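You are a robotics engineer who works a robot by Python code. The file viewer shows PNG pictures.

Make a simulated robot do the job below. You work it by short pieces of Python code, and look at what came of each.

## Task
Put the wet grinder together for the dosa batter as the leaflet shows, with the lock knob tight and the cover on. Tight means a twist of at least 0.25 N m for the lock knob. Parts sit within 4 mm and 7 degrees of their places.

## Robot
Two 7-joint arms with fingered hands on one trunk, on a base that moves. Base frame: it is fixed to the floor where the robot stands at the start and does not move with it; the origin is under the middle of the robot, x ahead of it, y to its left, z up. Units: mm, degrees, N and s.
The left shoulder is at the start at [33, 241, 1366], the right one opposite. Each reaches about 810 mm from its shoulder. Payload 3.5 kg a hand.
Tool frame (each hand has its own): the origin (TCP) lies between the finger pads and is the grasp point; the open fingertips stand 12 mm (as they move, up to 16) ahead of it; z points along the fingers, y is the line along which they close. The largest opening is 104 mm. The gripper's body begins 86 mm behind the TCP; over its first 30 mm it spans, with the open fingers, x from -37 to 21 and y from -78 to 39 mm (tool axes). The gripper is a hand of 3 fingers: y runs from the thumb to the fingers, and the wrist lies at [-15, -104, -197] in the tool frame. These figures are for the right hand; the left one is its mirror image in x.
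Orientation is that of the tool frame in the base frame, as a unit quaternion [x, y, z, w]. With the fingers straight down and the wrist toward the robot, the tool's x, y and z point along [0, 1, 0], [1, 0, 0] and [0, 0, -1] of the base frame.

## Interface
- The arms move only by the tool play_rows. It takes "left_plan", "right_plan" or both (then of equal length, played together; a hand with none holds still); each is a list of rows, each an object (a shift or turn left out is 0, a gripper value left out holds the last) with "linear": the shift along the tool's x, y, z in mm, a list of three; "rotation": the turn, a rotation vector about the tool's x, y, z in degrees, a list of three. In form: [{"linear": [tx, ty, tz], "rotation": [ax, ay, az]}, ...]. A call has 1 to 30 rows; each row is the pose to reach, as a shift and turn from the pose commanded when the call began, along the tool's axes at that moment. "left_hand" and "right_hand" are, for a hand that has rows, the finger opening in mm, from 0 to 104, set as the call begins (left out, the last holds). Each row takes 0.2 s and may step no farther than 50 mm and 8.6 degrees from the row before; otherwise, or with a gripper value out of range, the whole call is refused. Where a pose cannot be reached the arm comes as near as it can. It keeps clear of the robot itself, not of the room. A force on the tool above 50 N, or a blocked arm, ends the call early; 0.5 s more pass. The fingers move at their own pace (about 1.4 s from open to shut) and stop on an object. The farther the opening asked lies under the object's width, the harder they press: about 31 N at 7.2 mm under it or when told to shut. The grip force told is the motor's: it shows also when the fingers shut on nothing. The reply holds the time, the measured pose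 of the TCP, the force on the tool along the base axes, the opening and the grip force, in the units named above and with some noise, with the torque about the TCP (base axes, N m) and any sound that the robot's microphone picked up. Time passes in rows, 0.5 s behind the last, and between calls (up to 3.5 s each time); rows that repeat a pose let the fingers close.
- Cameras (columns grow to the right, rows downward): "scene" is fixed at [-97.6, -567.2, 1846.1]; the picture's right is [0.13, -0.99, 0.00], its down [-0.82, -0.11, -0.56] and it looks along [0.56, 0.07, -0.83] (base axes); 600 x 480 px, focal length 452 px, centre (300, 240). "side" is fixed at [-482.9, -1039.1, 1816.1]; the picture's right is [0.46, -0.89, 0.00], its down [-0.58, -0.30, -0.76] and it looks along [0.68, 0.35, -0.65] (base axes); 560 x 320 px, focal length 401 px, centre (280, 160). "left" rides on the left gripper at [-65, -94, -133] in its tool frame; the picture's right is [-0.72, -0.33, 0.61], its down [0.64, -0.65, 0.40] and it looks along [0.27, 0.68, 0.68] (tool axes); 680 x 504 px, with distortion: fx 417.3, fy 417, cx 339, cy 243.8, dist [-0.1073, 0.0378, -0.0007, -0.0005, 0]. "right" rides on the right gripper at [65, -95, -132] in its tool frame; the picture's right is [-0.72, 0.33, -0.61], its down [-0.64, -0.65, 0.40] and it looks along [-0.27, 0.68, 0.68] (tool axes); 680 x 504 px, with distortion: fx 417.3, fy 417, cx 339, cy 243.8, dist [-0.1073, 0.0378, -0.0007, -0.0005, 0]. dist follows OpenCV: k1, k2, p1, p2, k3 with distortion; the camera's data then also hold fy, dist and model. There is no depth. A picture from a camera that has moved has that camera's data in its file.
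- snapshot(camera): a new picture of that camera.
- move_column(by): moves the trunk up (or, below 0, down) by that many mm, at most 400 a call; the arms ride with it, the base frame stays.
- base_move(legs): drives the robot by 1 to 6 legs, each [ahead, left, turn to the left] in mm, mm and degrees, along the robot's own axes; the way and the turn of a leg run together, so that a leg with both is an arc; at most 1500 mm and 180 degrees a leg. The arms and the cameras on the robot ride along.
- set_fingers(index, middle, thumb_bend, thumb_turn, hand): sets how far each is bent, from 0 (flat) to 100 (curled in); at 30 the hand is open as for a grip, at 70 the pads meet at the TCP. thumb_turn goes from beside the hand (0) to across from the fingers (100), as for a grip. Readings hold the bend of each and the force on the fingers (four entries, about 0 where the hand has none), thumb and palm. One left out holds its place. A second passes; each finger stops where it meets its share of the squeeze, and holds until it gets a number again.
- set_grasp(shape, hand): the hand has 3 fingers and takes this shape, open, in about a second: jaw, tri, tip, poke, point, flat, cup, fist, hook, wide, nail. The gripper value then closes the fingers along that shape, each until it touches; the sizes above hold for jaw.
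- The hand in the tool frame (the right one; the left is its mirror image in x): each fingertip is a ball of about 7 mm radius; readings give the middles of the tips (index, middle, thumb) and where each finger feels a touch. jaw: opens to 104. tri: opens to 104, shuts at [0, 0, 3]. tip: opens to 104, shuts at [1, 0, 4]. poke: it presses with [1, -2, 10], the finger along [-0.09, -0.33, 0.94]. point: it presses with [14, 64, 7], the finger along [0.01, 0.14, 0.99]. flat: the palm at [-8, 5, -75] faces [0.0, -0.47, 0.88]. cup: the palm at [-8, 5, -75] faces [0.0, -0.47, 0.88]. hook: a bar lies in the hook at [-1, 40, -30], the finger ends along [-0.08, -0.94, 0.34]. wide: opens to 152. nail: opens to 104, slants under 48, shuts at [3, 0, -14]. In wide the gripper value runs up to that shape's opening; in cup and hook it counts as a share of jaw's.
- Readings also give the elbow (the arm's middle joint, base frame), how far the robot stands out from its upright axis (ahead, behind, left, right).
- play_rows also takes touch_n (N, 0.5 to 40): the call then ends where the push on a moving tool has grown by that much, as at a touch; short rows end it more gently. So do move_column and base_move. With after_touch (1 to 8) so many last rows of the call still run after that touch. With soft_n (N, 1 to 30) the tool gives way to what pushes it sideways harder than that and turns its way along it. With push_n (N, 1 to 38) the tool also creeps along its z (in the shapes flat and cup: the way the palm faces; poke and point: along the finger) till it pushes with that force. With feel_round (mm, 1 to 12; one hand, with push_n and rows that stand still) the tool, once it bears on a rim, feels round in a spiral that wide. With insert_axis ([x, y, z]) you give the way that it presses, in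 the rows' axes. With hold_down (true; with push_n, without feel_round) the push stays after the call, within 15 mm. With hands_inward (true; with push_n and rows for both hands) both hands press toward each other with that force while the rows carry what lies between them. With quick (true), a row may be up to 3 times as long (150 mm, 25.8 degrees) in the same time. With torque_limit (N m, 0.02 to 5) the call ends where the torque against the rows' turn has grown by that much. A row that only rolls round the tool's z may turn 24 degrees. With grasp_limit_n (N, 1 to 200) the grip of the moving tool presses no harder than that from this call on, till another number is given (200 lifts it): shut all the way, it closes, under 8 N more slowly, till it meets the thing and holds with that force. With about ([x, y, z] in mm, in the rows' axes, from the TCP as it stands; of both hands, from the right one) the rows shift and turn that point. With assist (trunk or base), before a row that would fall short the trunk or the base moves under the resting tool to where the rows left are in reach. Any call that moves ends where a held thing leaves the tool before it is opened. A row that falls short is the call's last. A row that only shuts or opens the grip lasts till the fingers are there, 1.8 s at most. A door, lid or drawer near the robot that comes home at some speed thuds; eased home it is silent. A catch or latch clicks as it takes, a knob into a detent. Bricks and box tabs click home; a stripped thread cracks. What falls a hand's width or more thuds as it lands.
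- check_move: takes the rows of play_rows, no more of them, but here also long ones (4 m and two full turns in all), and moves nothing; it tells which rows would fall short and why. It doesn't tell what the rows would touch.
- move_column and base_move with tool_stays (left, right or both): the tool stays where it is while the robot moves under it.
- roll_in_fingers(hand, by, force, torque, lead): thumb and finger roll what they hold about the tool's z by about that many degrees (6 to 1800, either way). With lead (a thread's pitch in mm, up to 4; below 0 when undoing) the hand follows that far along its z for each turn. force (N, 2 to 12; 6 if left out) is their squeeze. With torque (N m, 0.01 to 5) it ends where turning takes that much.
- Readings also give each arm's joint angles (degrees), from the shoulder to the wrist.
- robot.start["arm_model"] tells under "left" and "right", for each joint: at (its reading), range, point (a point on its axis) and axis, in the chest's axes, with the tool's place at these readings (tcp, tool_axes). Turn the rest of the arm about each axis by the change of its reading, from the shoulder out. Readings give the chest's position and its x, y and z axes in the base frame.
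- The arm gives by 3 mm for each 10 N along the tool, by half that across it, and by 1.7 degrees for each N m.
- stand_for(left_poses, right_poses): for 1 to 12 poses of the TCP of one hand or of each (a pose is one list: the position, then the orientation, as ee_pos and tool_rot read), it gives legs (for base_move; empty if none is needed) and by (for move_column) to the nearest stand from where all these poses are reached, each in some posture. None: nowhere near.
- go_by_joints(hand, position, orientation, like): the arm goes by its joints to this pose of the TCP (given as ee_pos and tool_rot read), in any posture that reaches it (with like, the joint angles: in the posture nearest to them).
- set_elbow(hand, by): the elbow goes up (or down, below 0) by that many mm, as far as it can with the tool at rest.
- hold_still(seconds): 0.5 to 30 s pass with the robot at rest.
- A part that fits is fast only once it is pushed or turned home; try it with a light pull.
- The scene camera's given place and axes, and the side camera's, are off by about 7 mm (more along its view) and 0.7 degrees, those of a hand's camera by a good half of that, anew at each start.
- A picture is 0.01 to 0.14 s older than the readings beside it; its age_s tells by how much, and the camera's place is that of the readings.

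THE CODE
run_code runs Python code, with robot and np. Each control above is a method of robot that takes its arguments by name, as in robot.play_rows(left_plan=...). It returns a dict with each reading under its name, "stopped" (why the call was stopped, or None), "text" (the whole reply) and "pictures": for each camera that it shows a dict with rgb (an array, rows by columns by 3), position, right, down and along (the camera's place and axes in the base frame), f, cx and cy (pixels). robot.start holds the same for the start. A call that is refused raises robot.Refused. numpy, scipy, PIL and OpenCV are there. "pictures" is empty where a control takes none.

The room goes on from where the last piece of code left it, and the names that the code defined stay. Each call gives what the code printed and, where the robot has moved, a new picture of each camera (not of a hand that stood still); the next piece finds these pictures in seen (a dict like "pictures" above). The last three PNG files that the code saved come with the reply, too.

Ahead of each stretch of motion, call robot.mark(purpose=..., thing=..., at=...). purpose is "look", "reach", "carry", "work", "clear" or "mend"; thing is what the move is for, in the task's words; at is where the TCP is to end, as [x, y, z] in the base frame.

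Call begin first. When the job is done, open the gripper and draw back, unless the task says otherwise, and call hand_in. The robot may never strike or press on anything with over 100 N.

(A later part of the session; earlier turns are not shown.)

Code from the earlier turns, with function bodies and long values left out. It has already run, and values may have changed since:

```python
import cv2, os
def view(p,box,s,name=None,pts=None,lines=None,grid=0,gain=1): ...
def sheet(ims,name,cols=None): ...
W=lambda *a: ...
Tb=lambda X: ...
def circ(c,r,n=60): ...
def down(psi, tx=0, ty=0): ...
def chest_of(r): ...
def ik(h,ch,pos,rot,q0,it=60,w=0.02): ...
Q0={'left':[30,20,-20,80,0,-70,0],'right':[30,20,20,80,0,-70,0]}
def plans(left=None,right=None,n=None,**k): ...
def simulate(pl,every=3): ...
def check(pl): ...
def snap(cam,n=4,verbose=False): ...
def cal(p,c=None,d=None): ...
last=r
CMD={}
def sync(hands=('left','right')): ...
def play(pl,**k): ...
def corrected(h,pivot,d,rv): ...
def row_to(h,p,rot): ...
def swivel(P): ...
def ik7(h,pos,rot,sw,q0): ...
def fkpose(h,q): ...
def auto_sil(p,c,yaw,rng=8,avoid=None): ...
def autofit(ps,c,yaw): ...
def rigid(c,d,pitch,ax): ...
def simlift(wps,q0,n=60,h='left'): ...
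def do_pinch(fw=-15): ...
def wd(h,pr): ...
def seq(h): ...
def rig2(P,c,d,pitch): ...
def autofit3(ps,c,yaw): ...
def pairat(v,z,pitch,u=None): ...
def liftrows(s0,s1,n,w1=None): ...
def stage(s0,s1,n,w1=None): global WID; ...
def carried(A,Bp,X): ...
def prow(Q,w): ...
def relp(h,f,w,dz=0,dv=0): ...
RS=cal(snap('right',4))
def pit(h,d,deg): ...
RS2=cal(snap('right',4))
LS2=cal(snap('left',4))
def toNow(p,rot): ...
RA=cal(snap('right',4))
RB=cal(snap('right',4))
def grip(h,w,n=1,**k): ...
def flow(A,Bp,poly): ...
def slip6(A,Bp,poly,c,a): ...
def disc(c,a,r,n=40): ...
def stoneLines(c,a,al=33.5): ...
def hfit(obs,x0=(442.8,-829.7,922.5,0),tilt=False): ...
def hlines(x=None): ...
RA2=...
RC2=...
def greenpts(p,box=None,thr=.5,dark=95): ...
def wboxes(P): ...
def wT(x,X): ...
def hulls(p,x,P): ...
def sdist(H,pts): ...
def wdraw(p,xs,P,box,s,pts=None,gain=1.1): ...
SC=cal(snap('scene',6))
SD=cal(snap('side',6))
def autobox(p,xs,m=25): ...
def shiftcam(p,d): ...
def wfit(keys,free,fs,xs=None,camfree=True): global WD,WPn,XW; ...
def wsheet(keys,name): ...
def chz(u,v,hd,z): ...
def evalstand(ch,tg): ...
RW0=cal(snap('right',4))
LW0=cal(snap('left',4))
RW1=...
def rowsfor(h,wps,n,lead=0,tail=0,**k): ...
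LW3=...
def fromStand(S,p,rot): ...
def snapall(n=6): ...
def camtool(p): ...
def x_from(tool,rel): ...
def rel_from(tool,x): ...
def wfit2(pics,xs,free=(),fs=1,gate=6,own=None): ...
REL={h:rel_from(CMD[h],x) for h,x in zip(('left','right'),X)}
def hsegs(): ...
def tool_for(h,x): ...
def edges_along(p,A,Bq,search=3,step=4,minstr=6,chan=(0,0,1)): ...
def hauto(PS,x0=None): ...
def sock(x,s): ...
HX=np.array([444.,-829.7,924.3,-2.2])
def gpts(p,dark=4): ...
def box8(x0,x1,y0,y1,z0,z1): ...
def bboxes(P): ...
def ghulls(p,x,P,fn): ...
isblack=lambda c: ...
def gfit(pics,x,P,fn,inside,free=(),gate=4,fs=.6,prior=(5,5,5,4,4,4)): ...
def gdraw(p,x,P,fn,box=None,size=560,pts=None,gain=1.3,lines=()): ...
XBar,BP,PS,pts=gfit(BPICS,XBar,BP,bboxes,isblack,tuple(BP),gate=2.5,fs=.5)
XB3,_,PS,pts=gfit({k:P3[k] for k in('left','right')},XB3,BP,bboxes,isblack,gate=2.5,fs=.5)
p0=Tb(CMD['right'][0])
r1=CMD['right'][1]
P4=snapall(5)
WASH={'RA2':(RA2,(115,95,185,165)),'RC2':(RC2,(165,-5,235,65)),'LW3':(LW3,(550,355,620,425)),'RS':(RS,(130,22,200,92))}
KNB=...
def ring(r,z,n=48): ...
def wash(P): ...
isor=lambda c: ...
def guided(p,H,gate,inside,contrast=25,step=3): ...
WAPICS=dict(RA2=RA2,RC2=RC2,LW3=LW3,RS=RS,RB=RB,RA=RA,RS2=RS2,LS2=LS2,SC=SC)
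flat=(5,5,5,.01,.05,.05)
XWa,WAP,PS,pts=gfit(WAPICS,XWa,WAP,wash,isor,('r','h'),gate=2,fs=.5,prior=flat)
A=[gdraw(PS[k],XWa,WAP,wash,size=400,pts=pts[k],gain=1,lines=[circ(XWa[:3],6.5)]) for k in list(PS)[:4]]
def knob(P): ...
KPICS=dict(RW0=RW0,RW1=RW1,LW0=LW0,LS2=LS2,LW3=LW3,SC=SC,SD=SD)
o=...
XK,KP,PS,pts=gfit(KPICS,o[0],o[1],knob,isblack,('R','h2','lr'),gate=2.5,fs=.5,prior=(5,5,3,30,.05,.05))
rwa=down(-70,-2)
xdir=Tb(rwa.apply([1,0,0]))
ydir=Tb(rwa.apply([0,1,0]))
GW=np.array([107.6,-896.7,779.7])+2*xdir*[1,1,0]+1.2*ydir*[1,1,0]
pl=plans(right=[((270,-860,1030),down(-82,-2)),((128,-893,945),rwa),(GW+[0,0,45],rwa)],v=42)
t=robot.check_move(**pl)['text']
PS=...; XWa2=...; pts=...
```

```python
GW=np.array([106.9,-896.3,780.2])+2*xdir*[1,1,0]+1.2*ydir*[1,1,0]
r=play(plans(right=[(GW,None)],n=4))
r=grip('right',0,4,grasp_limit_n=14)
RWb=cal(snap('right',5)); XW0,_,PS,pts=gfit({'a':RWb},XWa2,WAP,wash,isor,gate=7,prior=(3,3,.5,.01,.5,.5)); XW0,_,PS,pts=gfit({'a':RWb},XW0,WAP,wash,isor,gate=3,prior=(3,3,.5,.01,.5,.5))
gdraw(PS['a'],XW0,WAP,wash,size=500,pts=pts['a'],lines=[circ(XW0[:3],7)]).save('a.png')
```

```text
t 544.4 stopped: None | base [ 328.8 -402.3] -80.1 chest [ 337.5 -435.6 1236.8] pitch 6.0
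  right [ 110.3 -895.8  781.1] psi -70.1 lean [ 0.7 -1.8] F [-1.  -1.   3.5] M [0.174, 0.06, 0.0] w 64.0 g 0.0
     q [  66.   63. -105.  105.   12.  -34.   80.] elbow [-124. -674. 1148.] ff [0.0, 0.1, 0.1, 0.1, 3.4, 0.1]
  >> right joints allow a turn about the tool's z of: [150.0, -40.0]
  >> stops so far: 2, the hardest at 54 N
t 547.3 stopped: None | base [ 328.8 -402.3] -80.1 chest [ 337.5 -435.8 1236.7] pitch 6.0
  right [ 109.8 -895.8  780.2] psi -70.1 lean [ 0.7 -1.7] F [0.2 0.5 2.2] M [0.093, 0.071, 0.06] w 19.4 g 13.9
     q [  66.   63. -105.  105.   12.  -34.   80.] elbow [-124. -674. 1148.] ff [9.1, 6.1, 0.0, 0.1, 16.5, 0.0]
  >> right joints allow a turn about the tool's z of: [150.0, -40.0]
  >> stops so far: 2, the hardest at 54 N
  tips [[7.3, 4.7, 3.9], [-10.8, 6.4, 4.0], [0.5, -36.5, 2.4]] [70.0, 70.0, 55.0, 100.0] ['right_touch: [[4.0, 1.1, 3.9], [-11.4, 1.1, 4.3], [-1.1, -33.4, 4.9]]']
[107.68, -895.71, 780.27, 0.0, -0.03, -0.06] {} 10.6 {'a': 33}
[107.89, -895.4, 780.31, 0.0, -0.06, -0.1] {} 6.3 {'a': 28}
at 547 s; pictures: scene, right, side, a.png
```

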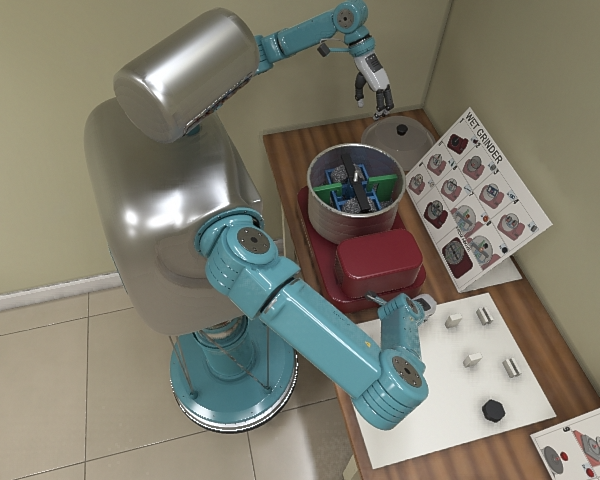

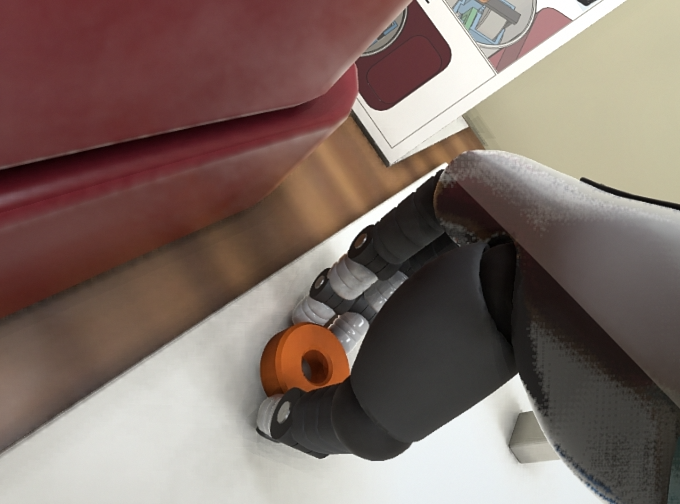

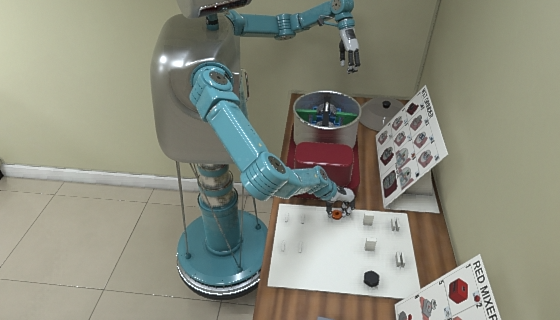

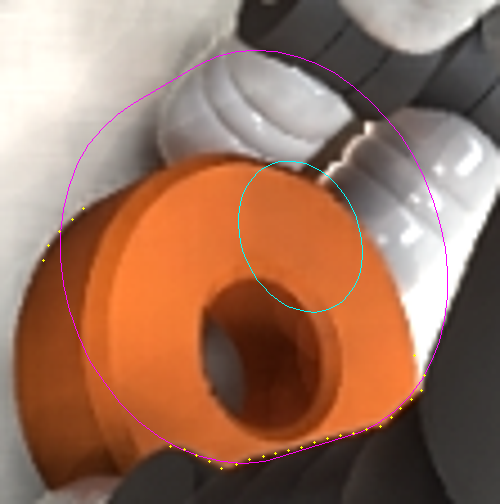

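```python
robot.mark(purpose='carry',thing='orange washer',at=W(443.5,-829.5,988).tolist())
p0=Tb(CMD['right'][0]); r=play(plans(right=[(p0+[0,0,40],None)],n=4)); print(r['right_fingertips'],r['right_bend'],[l for l in r['text'].split('\n') if 'touch' in l])
RWb=cal(snap('right',5)); tp,tr=camtool(RWb); x0=np.r_[Tb(tp+tr.apply([-3,-15,0])),0,0,0]
XW0,_,PS,pts=gfit({'a':RWb},x0,WAP,wash,isor,gate=6,prior=(3,3,.5,.01,.5,.5)); XW0,_,PS,pts=gfit({'a':RWb},XW0,WAP,wash,isor,gate=3,prior=(3,3,.5,.01,.5,.5))
gdraw(PS['a'],XW0,WAP,wash,size=600,pts=pts['a'],lines=[circ(XW0[:3],7)]).save('a.png')
```

```text
t 548.5 stopped: None | base [ 328.8 -402.3] -80.1 chest [ 337.3 -436.1 1236.6] pitch 6.0
  right [ 110.2 -896.5  820. ] psi -70.1 lean [ 0.5 -2. ] F [-0.   0.2 -0.9] M [0.024, -0.02, 0.0] w 18.9 g 9.7
     q [  71.   67. -105.  112.   19.  -37.   74.] elbow [-137. -668. 1167.] ff [7.5, 5.2, 0.0, 0.0, 11.9, 0.0]
  >> right joints allow a turn about the tool's z of: [140.0, -30.0]
  >> stops so far: 2, the hardest at 54 N
[[6.7, 5.8, 5.3], [-10.8, 6.4, 4.0], [0.5, -36.5, 2.4]] [69.0, 70.0, 55.0, 100.0] ['right_touch: [[5.0, 0.4, 4.2], [-8.6, 1.6, 4.2], [-1.0, -31.9, 3.1]]']
[102.18, -885.56, 819.92, 0.0, 0.06, -0.25] {} 4.5 {'a': 62}
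[102.17, -885.76, 819.79, -0.0, 0.1, -0.46] {} 3.2 {'a': 62}
at 549 s; pictures: scene, right, side, a.png
```

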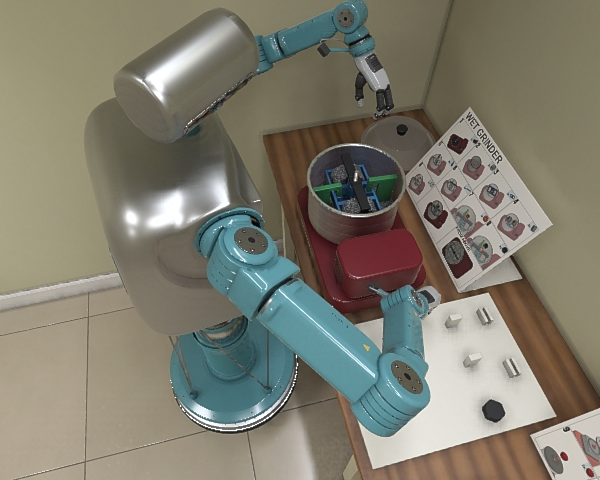

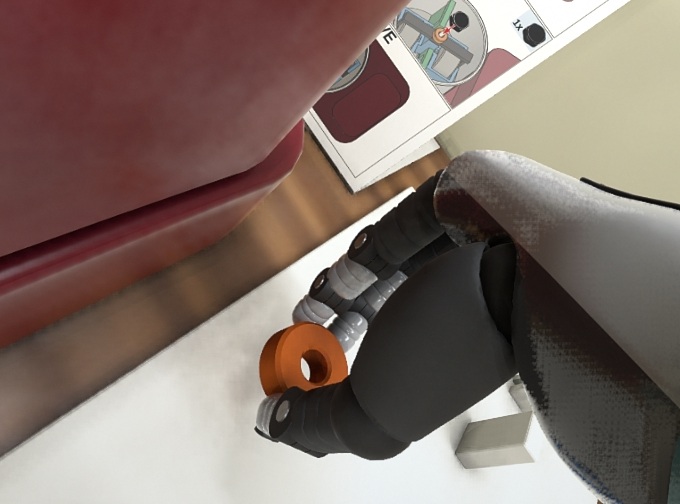

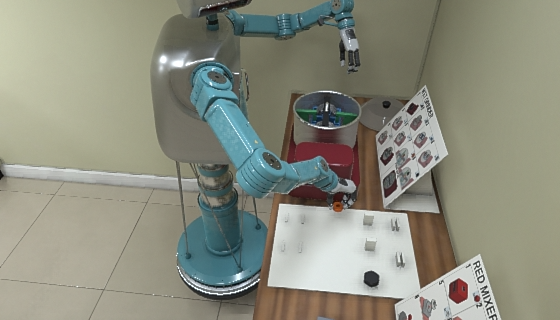

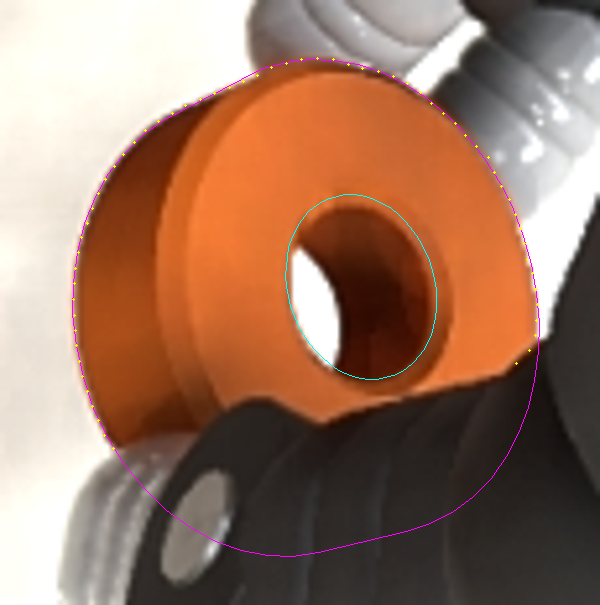

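```python
REL['right']=rel_from(CMD['right'],XW0); print(REL['right'][0])
xt=np.array([443.8,-829.6,1025.5,0,0,0]); pe,rend=tool_for('right',xt)
pl=plans(right=[((112,-895,900),None),((150,-882,985),None),((290,-858,1035),rend),(pe+[-15,0,16],rend),(pe,rend)],v=38)
t=robot.check_move(**pl)['text']; print(len(pl['right_plan']),t.split('\n')[0][:300])
if t.startswith('every'):
    r=play(pl); print(r['right_fingertips']); P2=snapall(5)
    XA_,_,PS,pts=gfit({k:P2[k] for k in('left','right')},x_from(CMD['right'],REL['right']),WAP,wash,isor,gate=6,fs=.8,prior=(4,4,3,.01,2,2))
    XA_,_,PS,pts=gfit({k:P2[k] for k in('left','right')},XA_,WAP,wash,isor,gate=2.5,fs=.5,prior=(4,4,3,.01,2,2))
    Hx=hauto(PS,HX); L=[circ((*Hx[:2],1005),5,20),circ((*Hx[:2],975),5,20),wT(XA_,ring(7,0))]
    sheet([gdraw(PS['left'],XA_,WAP,wash,(470,70,580,200),size=720,pts=pts['left'],lines=L,gain=1.6),gdraw(PS['right'],XA_,WAP,wash,(220,300,370,470),size=720,pts=pts['right'],lines=L,gain=1.6)],'a.png')
```

```text
[ -2.8 -12.7  -0. ]
15 every row is in reach
t 551.9 stopped: None | base [ 328.8 -402.3] -80.1 chest [ 337.4 -436.1 1236.4] pitch 6.0
  right [ 450.9 -839.9 1026.9] psi -70.0 lean [ 0.1 -1.7] F [-0.  -0.3 -0.4] M [-0.03, -0.021, 0.02] w 17.6 g 9.6
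     q [ 97.  11. -94. 109.  51. -86.  90.] elbow [ 130. -796. 1236.] ff [6.5, 5.8, 0.0, 0.1, 11.8, 0.0]
  >> right joints allow a turn about the tool's z of: [110.0, -170.0]
  >> stops so far: 2, the hardest at 54 N
[[6.2, 4.9, 4.9], [-12.8, 5.7, 3.4], [0.8, -36.8, 2.7]]
[442.33, -829.09, 1026.85, 0.0, 0.53, -0.59] {} 19.5 {'left': 57, 'right': 63}
[442.47, -828.89, 1027.31, 0.0, 0.78, -0.74] {} 8.5 {'left': 55, 'right': 59}
holder [442.9, -829.98, 924.91, -2.11] [171, 195] 0.37
at 552 s; pictures: scene, right, side, a.png
```

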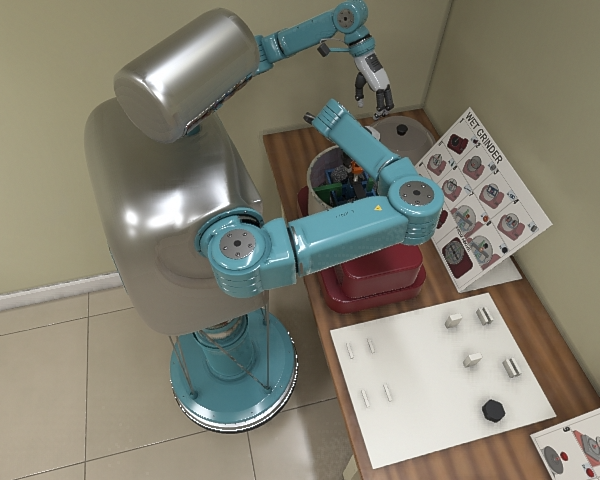

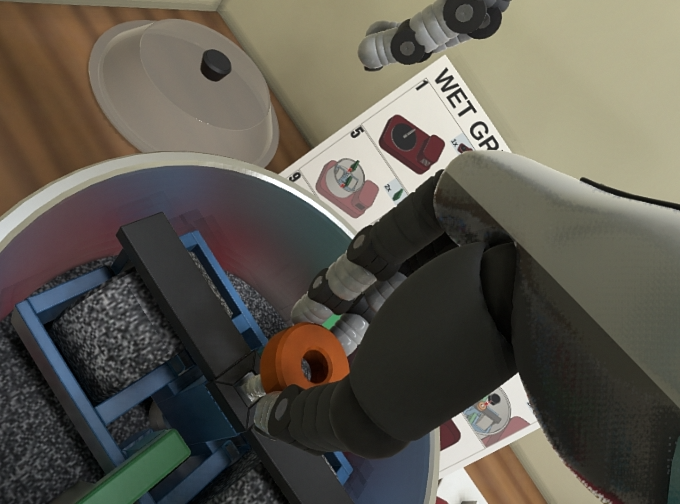

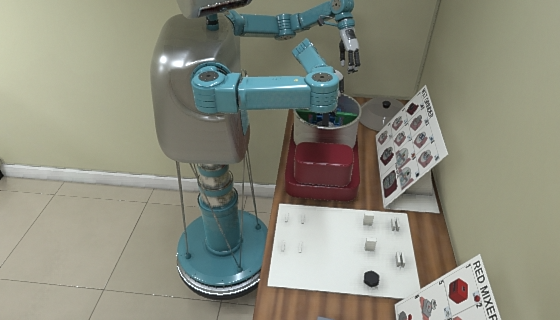

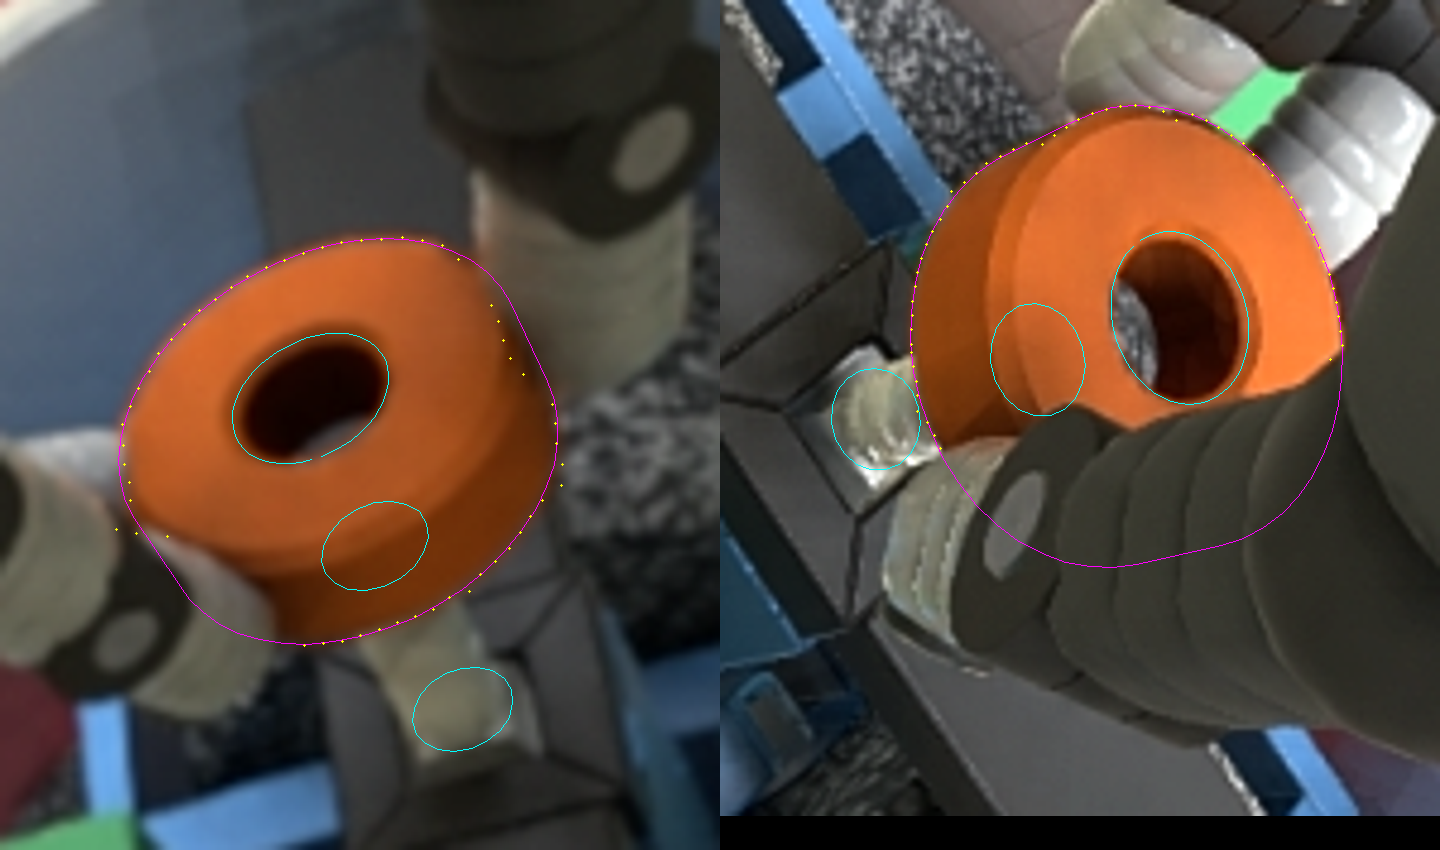

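```python
hc=Tb(wT(XA_,np.array([0,0,-10.])))
p1,r1=corrected('right',hc,(Hx[0]+.2-hc[0],Hx[1]+.1-hc[1],0),(-.4,.4,0))
pl={'right_plan':[row_to('right',p1-[0,0,dz],r1) for dz in (2,5.5,8.5,11,13.5,17,21.5,26,30.5,35,38,40,42,43.5)]}
r=play(pl,touch_n=3.5); print(Tb(r['right_ee_pos'])[2]-p1[2],r['right_fingertips'])
P3=snapall(5); x0=np.array([Hx[0],Hx[1],XA_[2]+Tb(r['right_ee_pos'])[2]-p1[2],0,0,0])
XA3,_,PS,pts=gfit({k:P3[k] for k in('left','right')},x0,WAP,wash,isor,gate=4,fs=.5,prior=(4,4,3,.01,2,2))
sheet([view(PS['left'],(480,100,600,230),6,gain=1.8),view(PS['right'],(220,290,380,460),4.6,gain=1.8)],'a.png')
```

```text
t 555.4 stopped: stopped in row 14 (right hand): the force on the tool changed by as much as was asked; the commanded pose now lies on the row's line, as far along as the tool got | base [ 328.8 -402.3] -80.1 chest [ 336.9 -436.1 1235.1] pitch 6.0
  right [ 451.7 -841.   985.1] psi -70.1 lean [-0.1 -2.2] F [-0.9 -1.   1.6] M [0.026, 0.011, 0.0] w 18.4 g 13.5
     q [ 94.  10. -98. 108.  46. -84.  93.] elbow [ 130. -797. 1217.] ff [9.3, 8.0, 0.0, 0.1, 14.8, 0.0]
  >> right joints allow a turn about the tool's z of: [110.0, -170.0]
  >> stops so far: 2, the hardest at 54 N
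  >> stopped in row 14 (right hand): the force on the tool changed by as much as was asked; the commanded pose now lies on the row's line, as far along as the tool got
cmd right [ 451.4 -841.7  985. ] -69.96 [-0.19, -2.37]
-40.79521118025002 [[6.0, 5.8, 4.0], [-10.9, 5.8, 3.9], [0.0, -36.1, 3.3]]
[443.3, -829.11, 985.78, -0.0, -0.45, 0.44] {} 9.5 {'left': 37, 'right': 47}
at 555 s; pictures: scene, right, side, a.png
```

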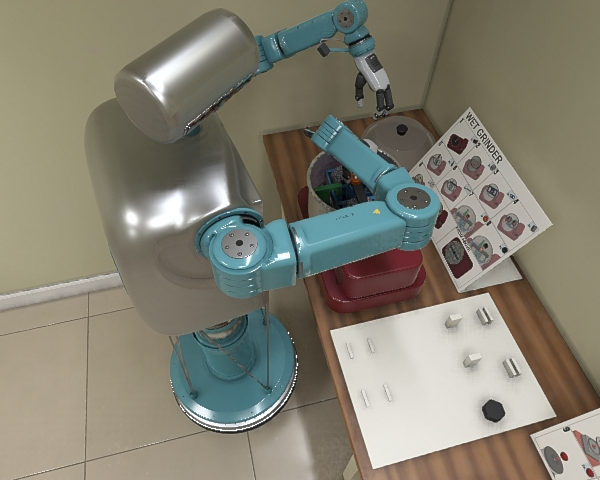

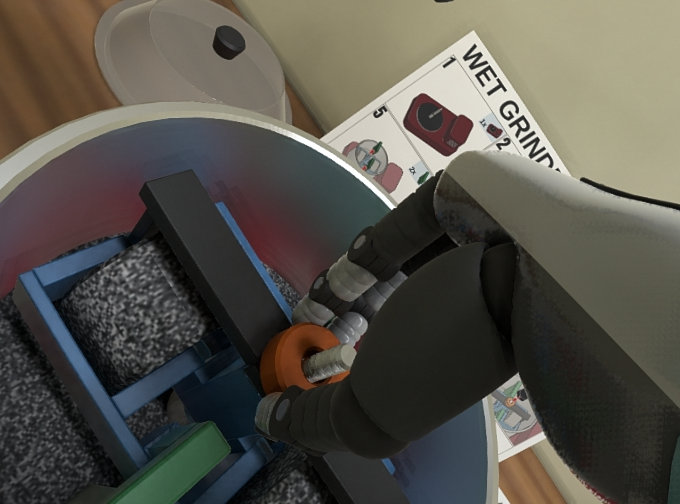

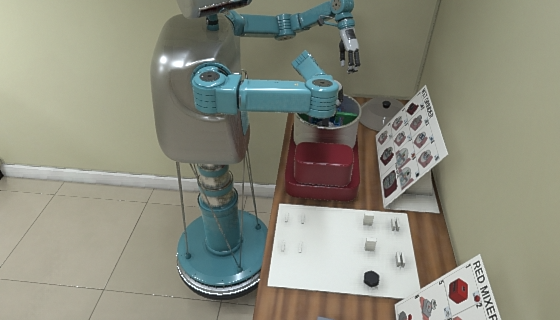

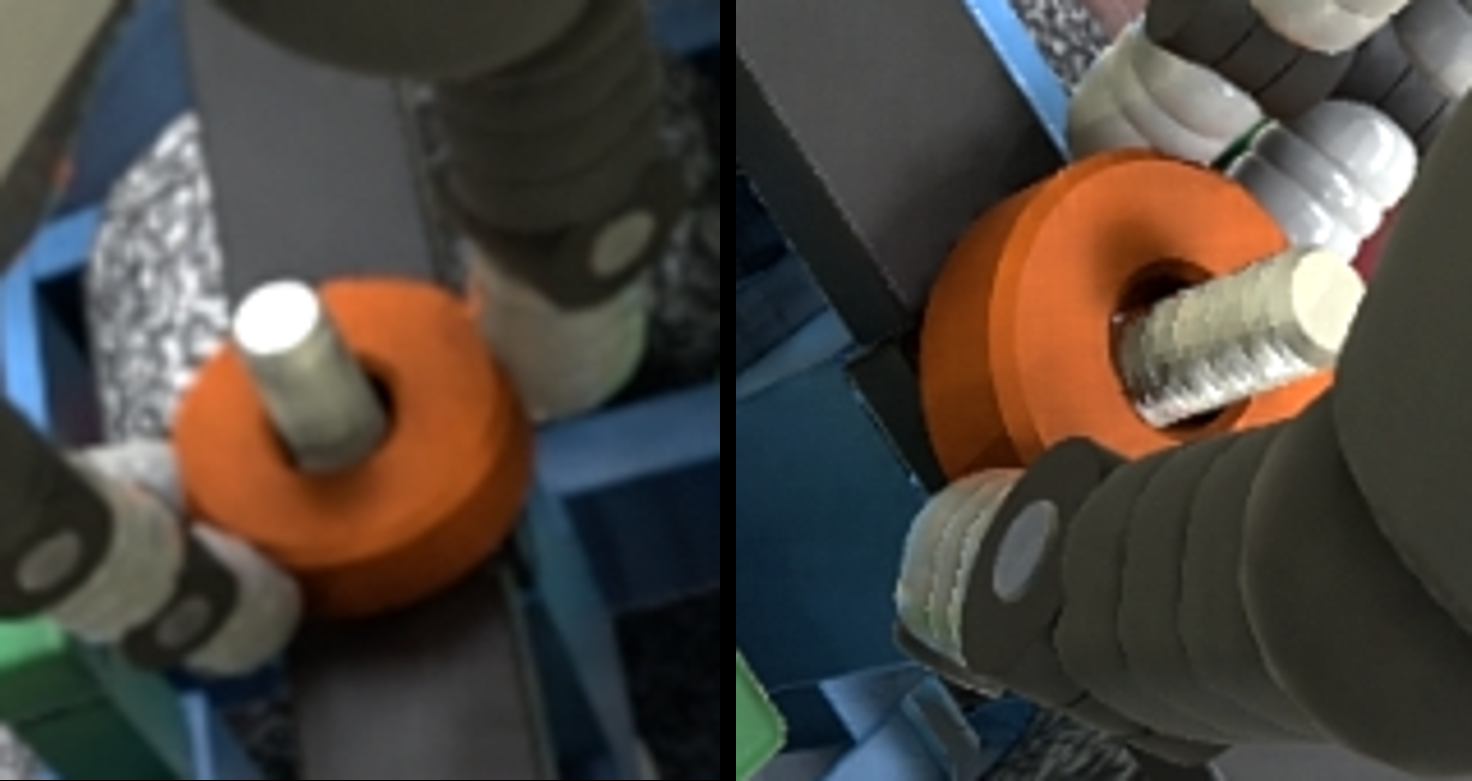

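```python
p0=Tb(CMD['right'][0]); r1=CMD['right'][1]
robot.mark(purpose='clear',thing='orange washer',at=W(p0+[0,0,52]).tolist())
r=play({'right_plan':[row_to('right',p0+[0,0,dz],r1) for dz in (0,0,0.5,4,16,36,52)]},right_hand=76)
PWs=snapall(4)
rk=down(-96,-2); xdir=Tb(rk.apply([1,0,0]))*[1,1,0]; ydir=Tb(rk.apply([0,1,0]))*[1,1,0]
GK=np.array([-143.1,-983.2,789.])+2*xdir+1.2*ydir
robot.mark(purpose='reach',thing='lock knob',at=W(GK).tolist())
pl=plans(right=[((250,-870,1030),down(-78,-2)),((0,-950,940),down(-92,-2)),(GK+[8,2,70],rk),(GK+[0,0,45],rk)],v=44); t=robot.check_move(**pl)['text']; print(len(pl['right_plan']),t.split('\n')[0])
if t.startswith('every'):
    r=play(pl); RKa=cal(snap('right',5))
    XK2,_,PS,pts=gfit({'a':RKa},XK,KP,knob,isblack,gate=5,prior=(3,3,.5,5,.05,.05)); off=Tb(camtool(RKa)[0])-Tb(CMD['right'][0]); print(off)
    sheet([gdraw(RKa,XK2,KP,knob,size=600,pts=pts['a'],gain=2,lines=[circ(XK2[:3],19.5)]),view(PWs['left'],(480,100,600,220),5,gain=1.8)],'a.png')
```

```text
t 558.3 stopped: None | base [ 328.8 -402.3] -80.1 chest [ 337.  -436.2 1235.1] pitch 6.0
  right [ 450.9 -840.8 1036. ] psi -70.0 lean [-0.  -2.3] F [-0.2 -0.2  0.5] M [-0.026, -0.011, 0.0] w 76.1 g 0.0
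     q [ 98.  11. -93. 109.  52. -87.  90.] elbow [ 127. -799. 1244.] ff [0.1, 0.0, 0.1, 0.0, 0.1, 0.1]
  >> right joints allow a turn about the tool's z of: [110.0, -170.0]
  >> stops so far: 2, the hardest at 54 N
17 every row is in reach
t 562.2 stopped: None | base [ 328.8 -402.3] -80.1 chest [ 337.3 -436.5 1234.4] pitch 6.1
  right [-141.4 -984.7  835.5] psi -95.7 lean [-0.2 -2.1] F [0.4 0.6 0.1] M [0.013, 0.006, 0.0] w 76.1 g 0.1
     q [  78.   75. -108.   76.   62.  -19.   44.] elbow [-159. -644. 1188.] ff [0.0, 0.1, 0.0, 0.0, 0.0, 0.0]
  >> right joints allow a turn about the tool's z of: [110.0, 0.0]
  >> stops so far: 2, the hardest at 54 N
[-143.89, -982.88, 794.6, 53.94, 0.0, 0.0] {} 11.5 {'a': 98}
[0.6 1.2 0.9]
at 562 s; pictures: scene, right, side, a.png
```

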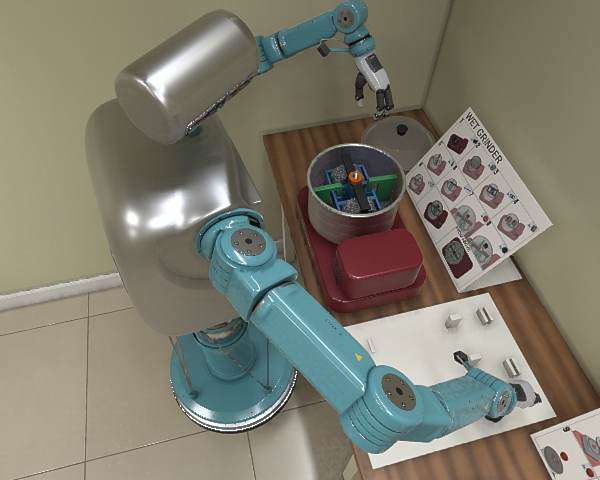

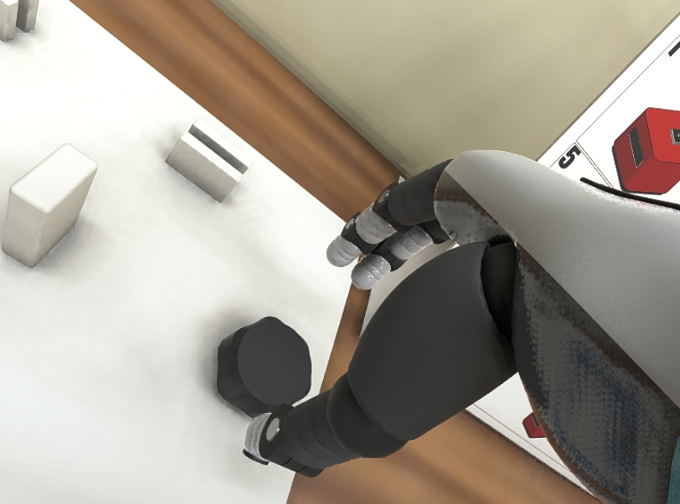

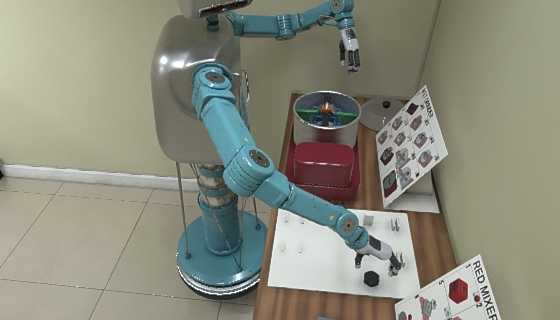

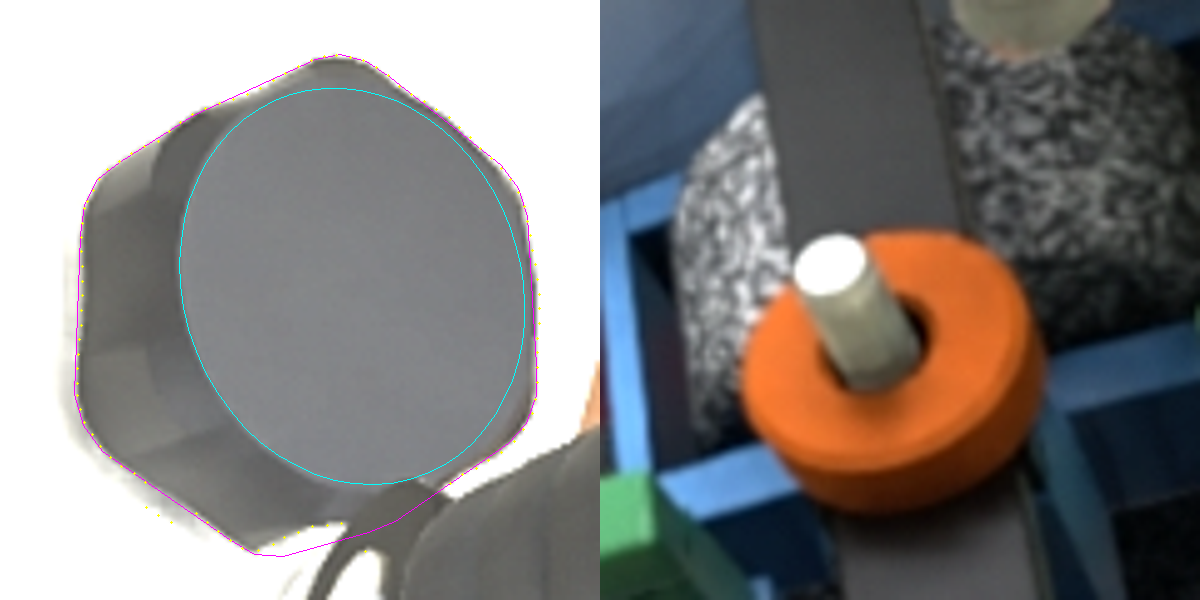

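```python
GK=np.array([-143.7,-983.0,789.])+2*xdir+1.2*ydir-off*.7
q=np.array(last['right_joint angles'])
for z in np.linspace(834,789,6):
    q,e,m,P_=ik('right',chest_of(last),W(GK[0],GK[1],z),rk,q,it=12,w=0); print(z,q.round(),P_[3].round())
check(plans(right=[(GK,None)],n=4))
ch=chest_of(last); q=Q0['right']
for psi in (-125,-96,-60,-30,0,30,55,70):
    q,e,m,P_=ik('right',ch,W(443.5,-829.5,1012),down(psi,-2),q); print(psi,q.round(),round(e),round(m),P_[3].round())
```

```text
834.0 [  78.   74. -108.   75.   62.  -19.   44.] [-157. -645. 1190.]
825.0 [  76.   73. -109.   74.   61.  -18.   45.] [-155. -649. 1186.]
816.0 [  75.   72. -109.   72.   60.  -16.   47.] [-152. -652. 1181.]
807.0 [  74.   71. -109.   71.   60.  -15.   48.] [-149. -655. 1177.]
798.0 [  72.   70. -109.   69.   59.  -14.   49.] [-146. -659. 1172.]
789.0 [  71.   69. -108.   67.   58.  -12.   50.] [-142. -662. 1166.]
every row is in reach
right fingertips at the last pose, as now bent (base frame): [[248.0, -1010.0, 786.0], [232.0, -1015.0, 786.0], [218.0, -924.0, 784.0]]
-125 [  38.  -23.  -39.   90.  -52. -115.   59.] 91 0 [ 264. -632. 1013.]
-96 [  35.  -23.  -42.  104.  -35. -115.   41.] 9 0 [ 263. -621. 1006.]
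-60 [ 72.  13. -72. 114.  35. -96.  65.] 0 19 [ 111. -779. 1119.]
-30 [ 81.  23. -78. 112.  55. -69.  39.] 0 32 [  63. -790. 1161.]
0 [ 80.  23. -75. 100.  81. -62.  -7.] 0 44 [  62. -789. 1158.]
30 [ 80.  15. -71.  83. 101. -75. -48.] 0 38 [ 101. -791. 1157.]
55 [ 84.   6. -75.  65. 112. -89. -77.] 0 26 [ 150. -792. 1178.]
70 [ 88.  -0. -79.  54. 116. -97. -93.] 0 18 [ 185. -787. 1194.]
at 562 s; pictures: scene, side
```

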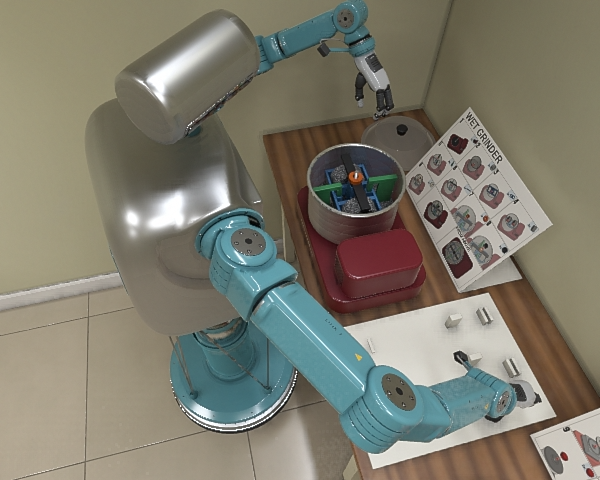

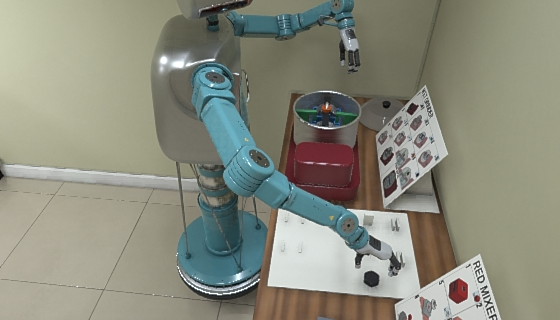

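```python
r=play(plans(right=[(GK,None)],n=4))
if np.linalg.norm(r['right_wrist_force'])<2.5:
    r=grip('right',0,4,grasp_limit_n=22)
RKb=cal(snap('right',5)); XK0,_,PS,pts=gfit({'a':RKb},XK2,KP,knob,isblack,gate=6,prior=(3,3,.5,5,.3,.3))
gdraw(PS['a'],XK0,KP,knob,size=700,pts=pts['a'],gain=2,lines=[circ(XK0[:3],19.5)]).save('a.png')
```

```text
t 563.4 stopped: None | base [ 328.8 -402.3] -80.1 chest [ 336.1 -435.5 1236.4] pitch 6.0
  right [-142.2 -984.4  787.6] psi -95.7 lean [-0.2 -2.1] F [0.1 0.4 0.4] M [-0.024, 0.02, 0.01] w 76.1 g 0.0
     q [  72.   68. -110.   67.   58.  -11.   51.] elbow [-141. -660. 1168.] ff [0.0, 0.0, 0.0, 0.0, 0.0, 0.0]
  >> right joints allow a turn about the tool's z of: [100.0, 0.0]
  >> stops so far: 2, the hardest at 54 N
t 565.9 stopped: None | base [ 328.8 -402.3] -80.1 chest [ 336.1 -435.6 1236.4] pitch 6.0
  right [-142.1 -984.5  787.8] psi -95.7 lean [-0.2 -2.1] F [ 0.   0.1 -0.9] M [-0.007, -0.019, -0.01] w 35.7 g 18.3
     q [  72.   68. -110.   67.   58.  -11.   51.] elbow [-140. -663. 1168.] ff [10.4, 6.0, 0.1, 0.1, 16.1, 0.0]
  >> right joints allow a turn about the tool's z of: [100.0, 0.0]
  >> stops so far: 2, the hardest at 54 N
  tips [[5.8, 22.9, 4.3], [-10.4, 24.0, 4.2], [0.1, -29.1, 3.1]] [58.0, 57.0, 55.0, 100.0] ['right_touch: [[5.2, 19.1, 4.4], [-10.4, 19.3, 3.5], [-0.7, -24.5, 2.9]]']
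[-143.06, -982.59, 794.42, 54.85, 0.02, -0.02] {} 11.4 {'a': 54}
at 566 s; pictures: scene, right, side, a.png
```

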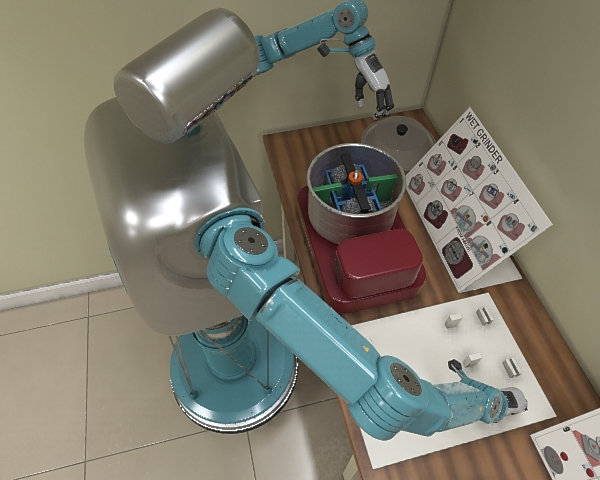

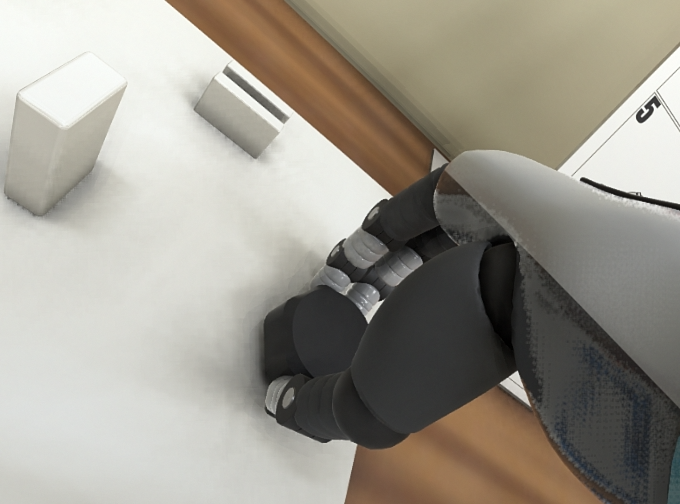

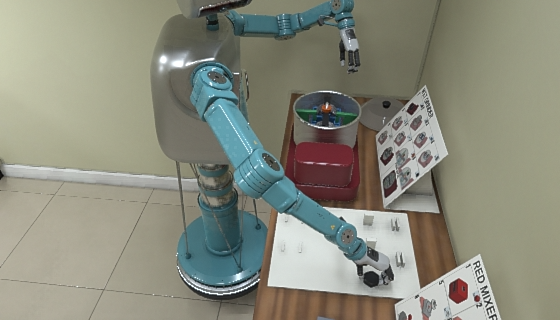

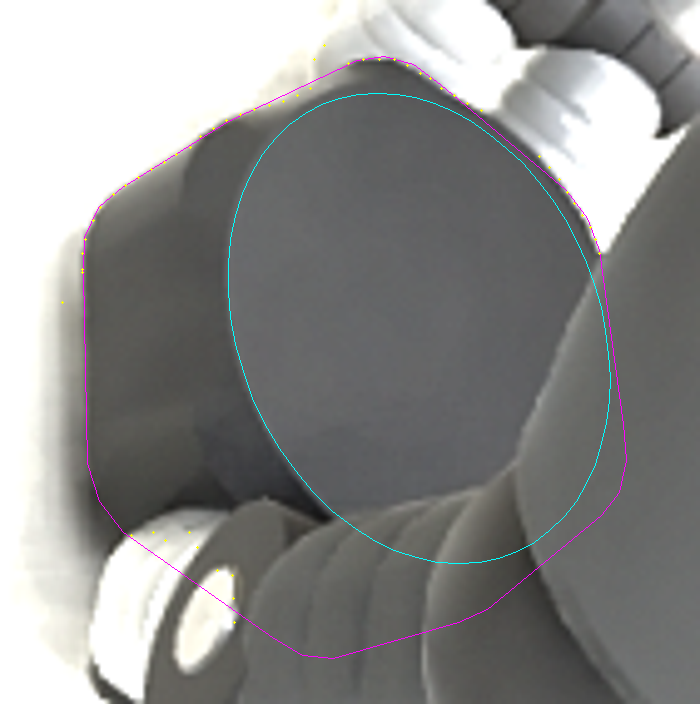

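```python
REL['right']=rel_from(CMD['right'],XK0); print(REL['right'][0])
xk=lambda u,v,z,psi: np.array([u,v,z,XK0[3]+psi+96,0,0]); p0=Tb(CMD['right'][0])
pe,rend=tool_for('right',xk(443.6,-829.6,1039.5,62))
robot.mark(purpose='carry',thing='lock knob',at=W(pe-[0,0,20]).tolist())
pl=plans(right=[(p0+[0,0,40],None),((-115,-965,915),down(-93,-2)),((40,-905,1010),down(-60,-2)),((240,-855,1052),down(-5,-2)),(pe+[-25,0,22],down(52,-2)),(pe,rend)],v=44,w=7.8)
t=robot.check_move(**pl)['text']; print(len(pl['right_plan']),t.split('\n')[0][:300]); simulate(pl)
```

```text
[-1.1 -2.3 -6.2]
28 every row is in reach
right 28 rows
   2 [-136. -980.  867.] 0 52 [ 72.  79. -95.  82.  62. -26.  40.] elb [-169. -625. 1196.]
   5 [ -75. -946.  954.] 0 40 [ 74.  89. -84. 104.  65. -39.  34.] elb [-188. -582. 1224.]
   8 [  30. -908. 1007.] 0 26 [ 76.  89. -76. 118.  77. -47.  16.] elb [-188. -584. 1229.]
   11 [ 112. -885. 1031.] 0 23 [ 77.  81. -71. 121.  87. -52.   1.] elb [-174. -619. 1219.]
   14 [ 186. -866. 1047.] 0 25 [ 78.  69. -68. 119.  95. -59. -12.] elb [-143. -671. 1205.]
   17 [ 256. -852. 1053.] 0 32 [ 80.  54. -67. 112. 101. -67. -26.] elb [ -90. -726. 1190.]
   20 [ 325. -838. 1054.] 0 40 [ 81.  38. -68. 101. 106. -75. -41.] elb [ -17. -770. 1181.]
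   23 [ 389. -828. 1055.] 0 31 [ 84.  21. -70.  85. 111. -84. -59.] elb [  70. -794. 1185.]
   26 [ 440. -827. 1038.] 0 21 [ 87.   5. -74.  63. 114. -94. -80.] elb [ 157. -792. 1195.]
   27 [ 444. -827. 1033.] 0 21 [ 87.   3. -75.  61. 114. -94. -82.] elb [ 166. -791. 1195.]
at 566 s; pictures: scene, side
```

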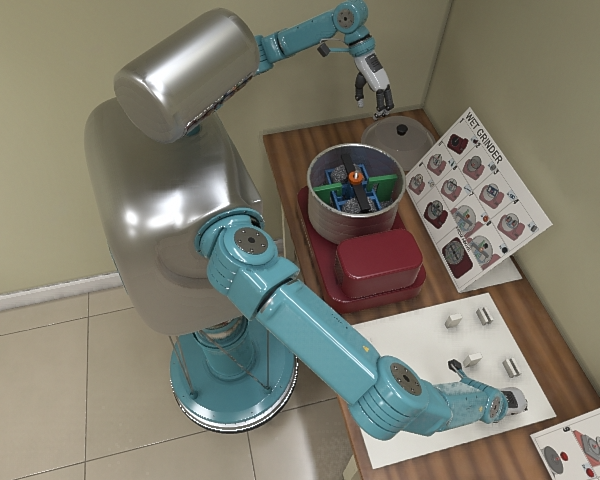

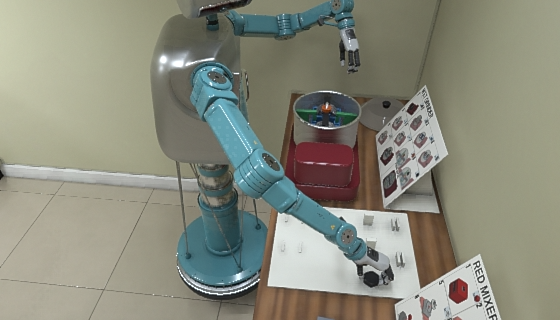

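```python
r=play(pl); print(r['right_fingertips']); P2=snapall(6)
xk0=x_from(CMD['right'],REL['right'])
Hx=hauto({k:P2[k] for k in('left','right')},HX)
L=[circ((*Hx[:2],1005),5,20),circ((*Hx[:2],985.8),18,40),wT(xk0,ring(19.5,0))]
sheet([gdraw(P2['left'],xk0,KP,knob,(460,50,590,210),size=700,lines=L,gain=2),gdraw(P2['right'],xk0,KP,knob,(200,260,390,470),size=760,lines=L,gain=2)],'a.png')
```

```text
t 572.0 stopped: None | base [ 328.8 -402.3] -80.1 chest [ 336.1 -435.7 1236.1] pitch 6.0
  right [ 443.8 -827.1 1033. ] psi 62.1 lean [0.9 1.9] F [-0.  -0.3 -0.7] M [-0.004, -0.009, 0.02] w 32.2 g 21.5
     q [ 93.   5. -86.  62. 125. -88. -85.] elbow [ 161. -796. 1220.] ff [14.5, 8.6, 0.0, 0.0, 22.2, 0.0]
  >> right joints allow a turn about the tool's z of: [250.0, -50.0]
  >> stops so far: 2, the hardest at 54 N
[[7.5, 21.7, 4.4], [-11.1, 22.1, 3.8], [0.9, -28.8, 2.9]]
holder [441.82, -829.82, 928.31, -2.14] [144, 216] 0.52
at 572 s; pictures: scene, right, side, a.png
```

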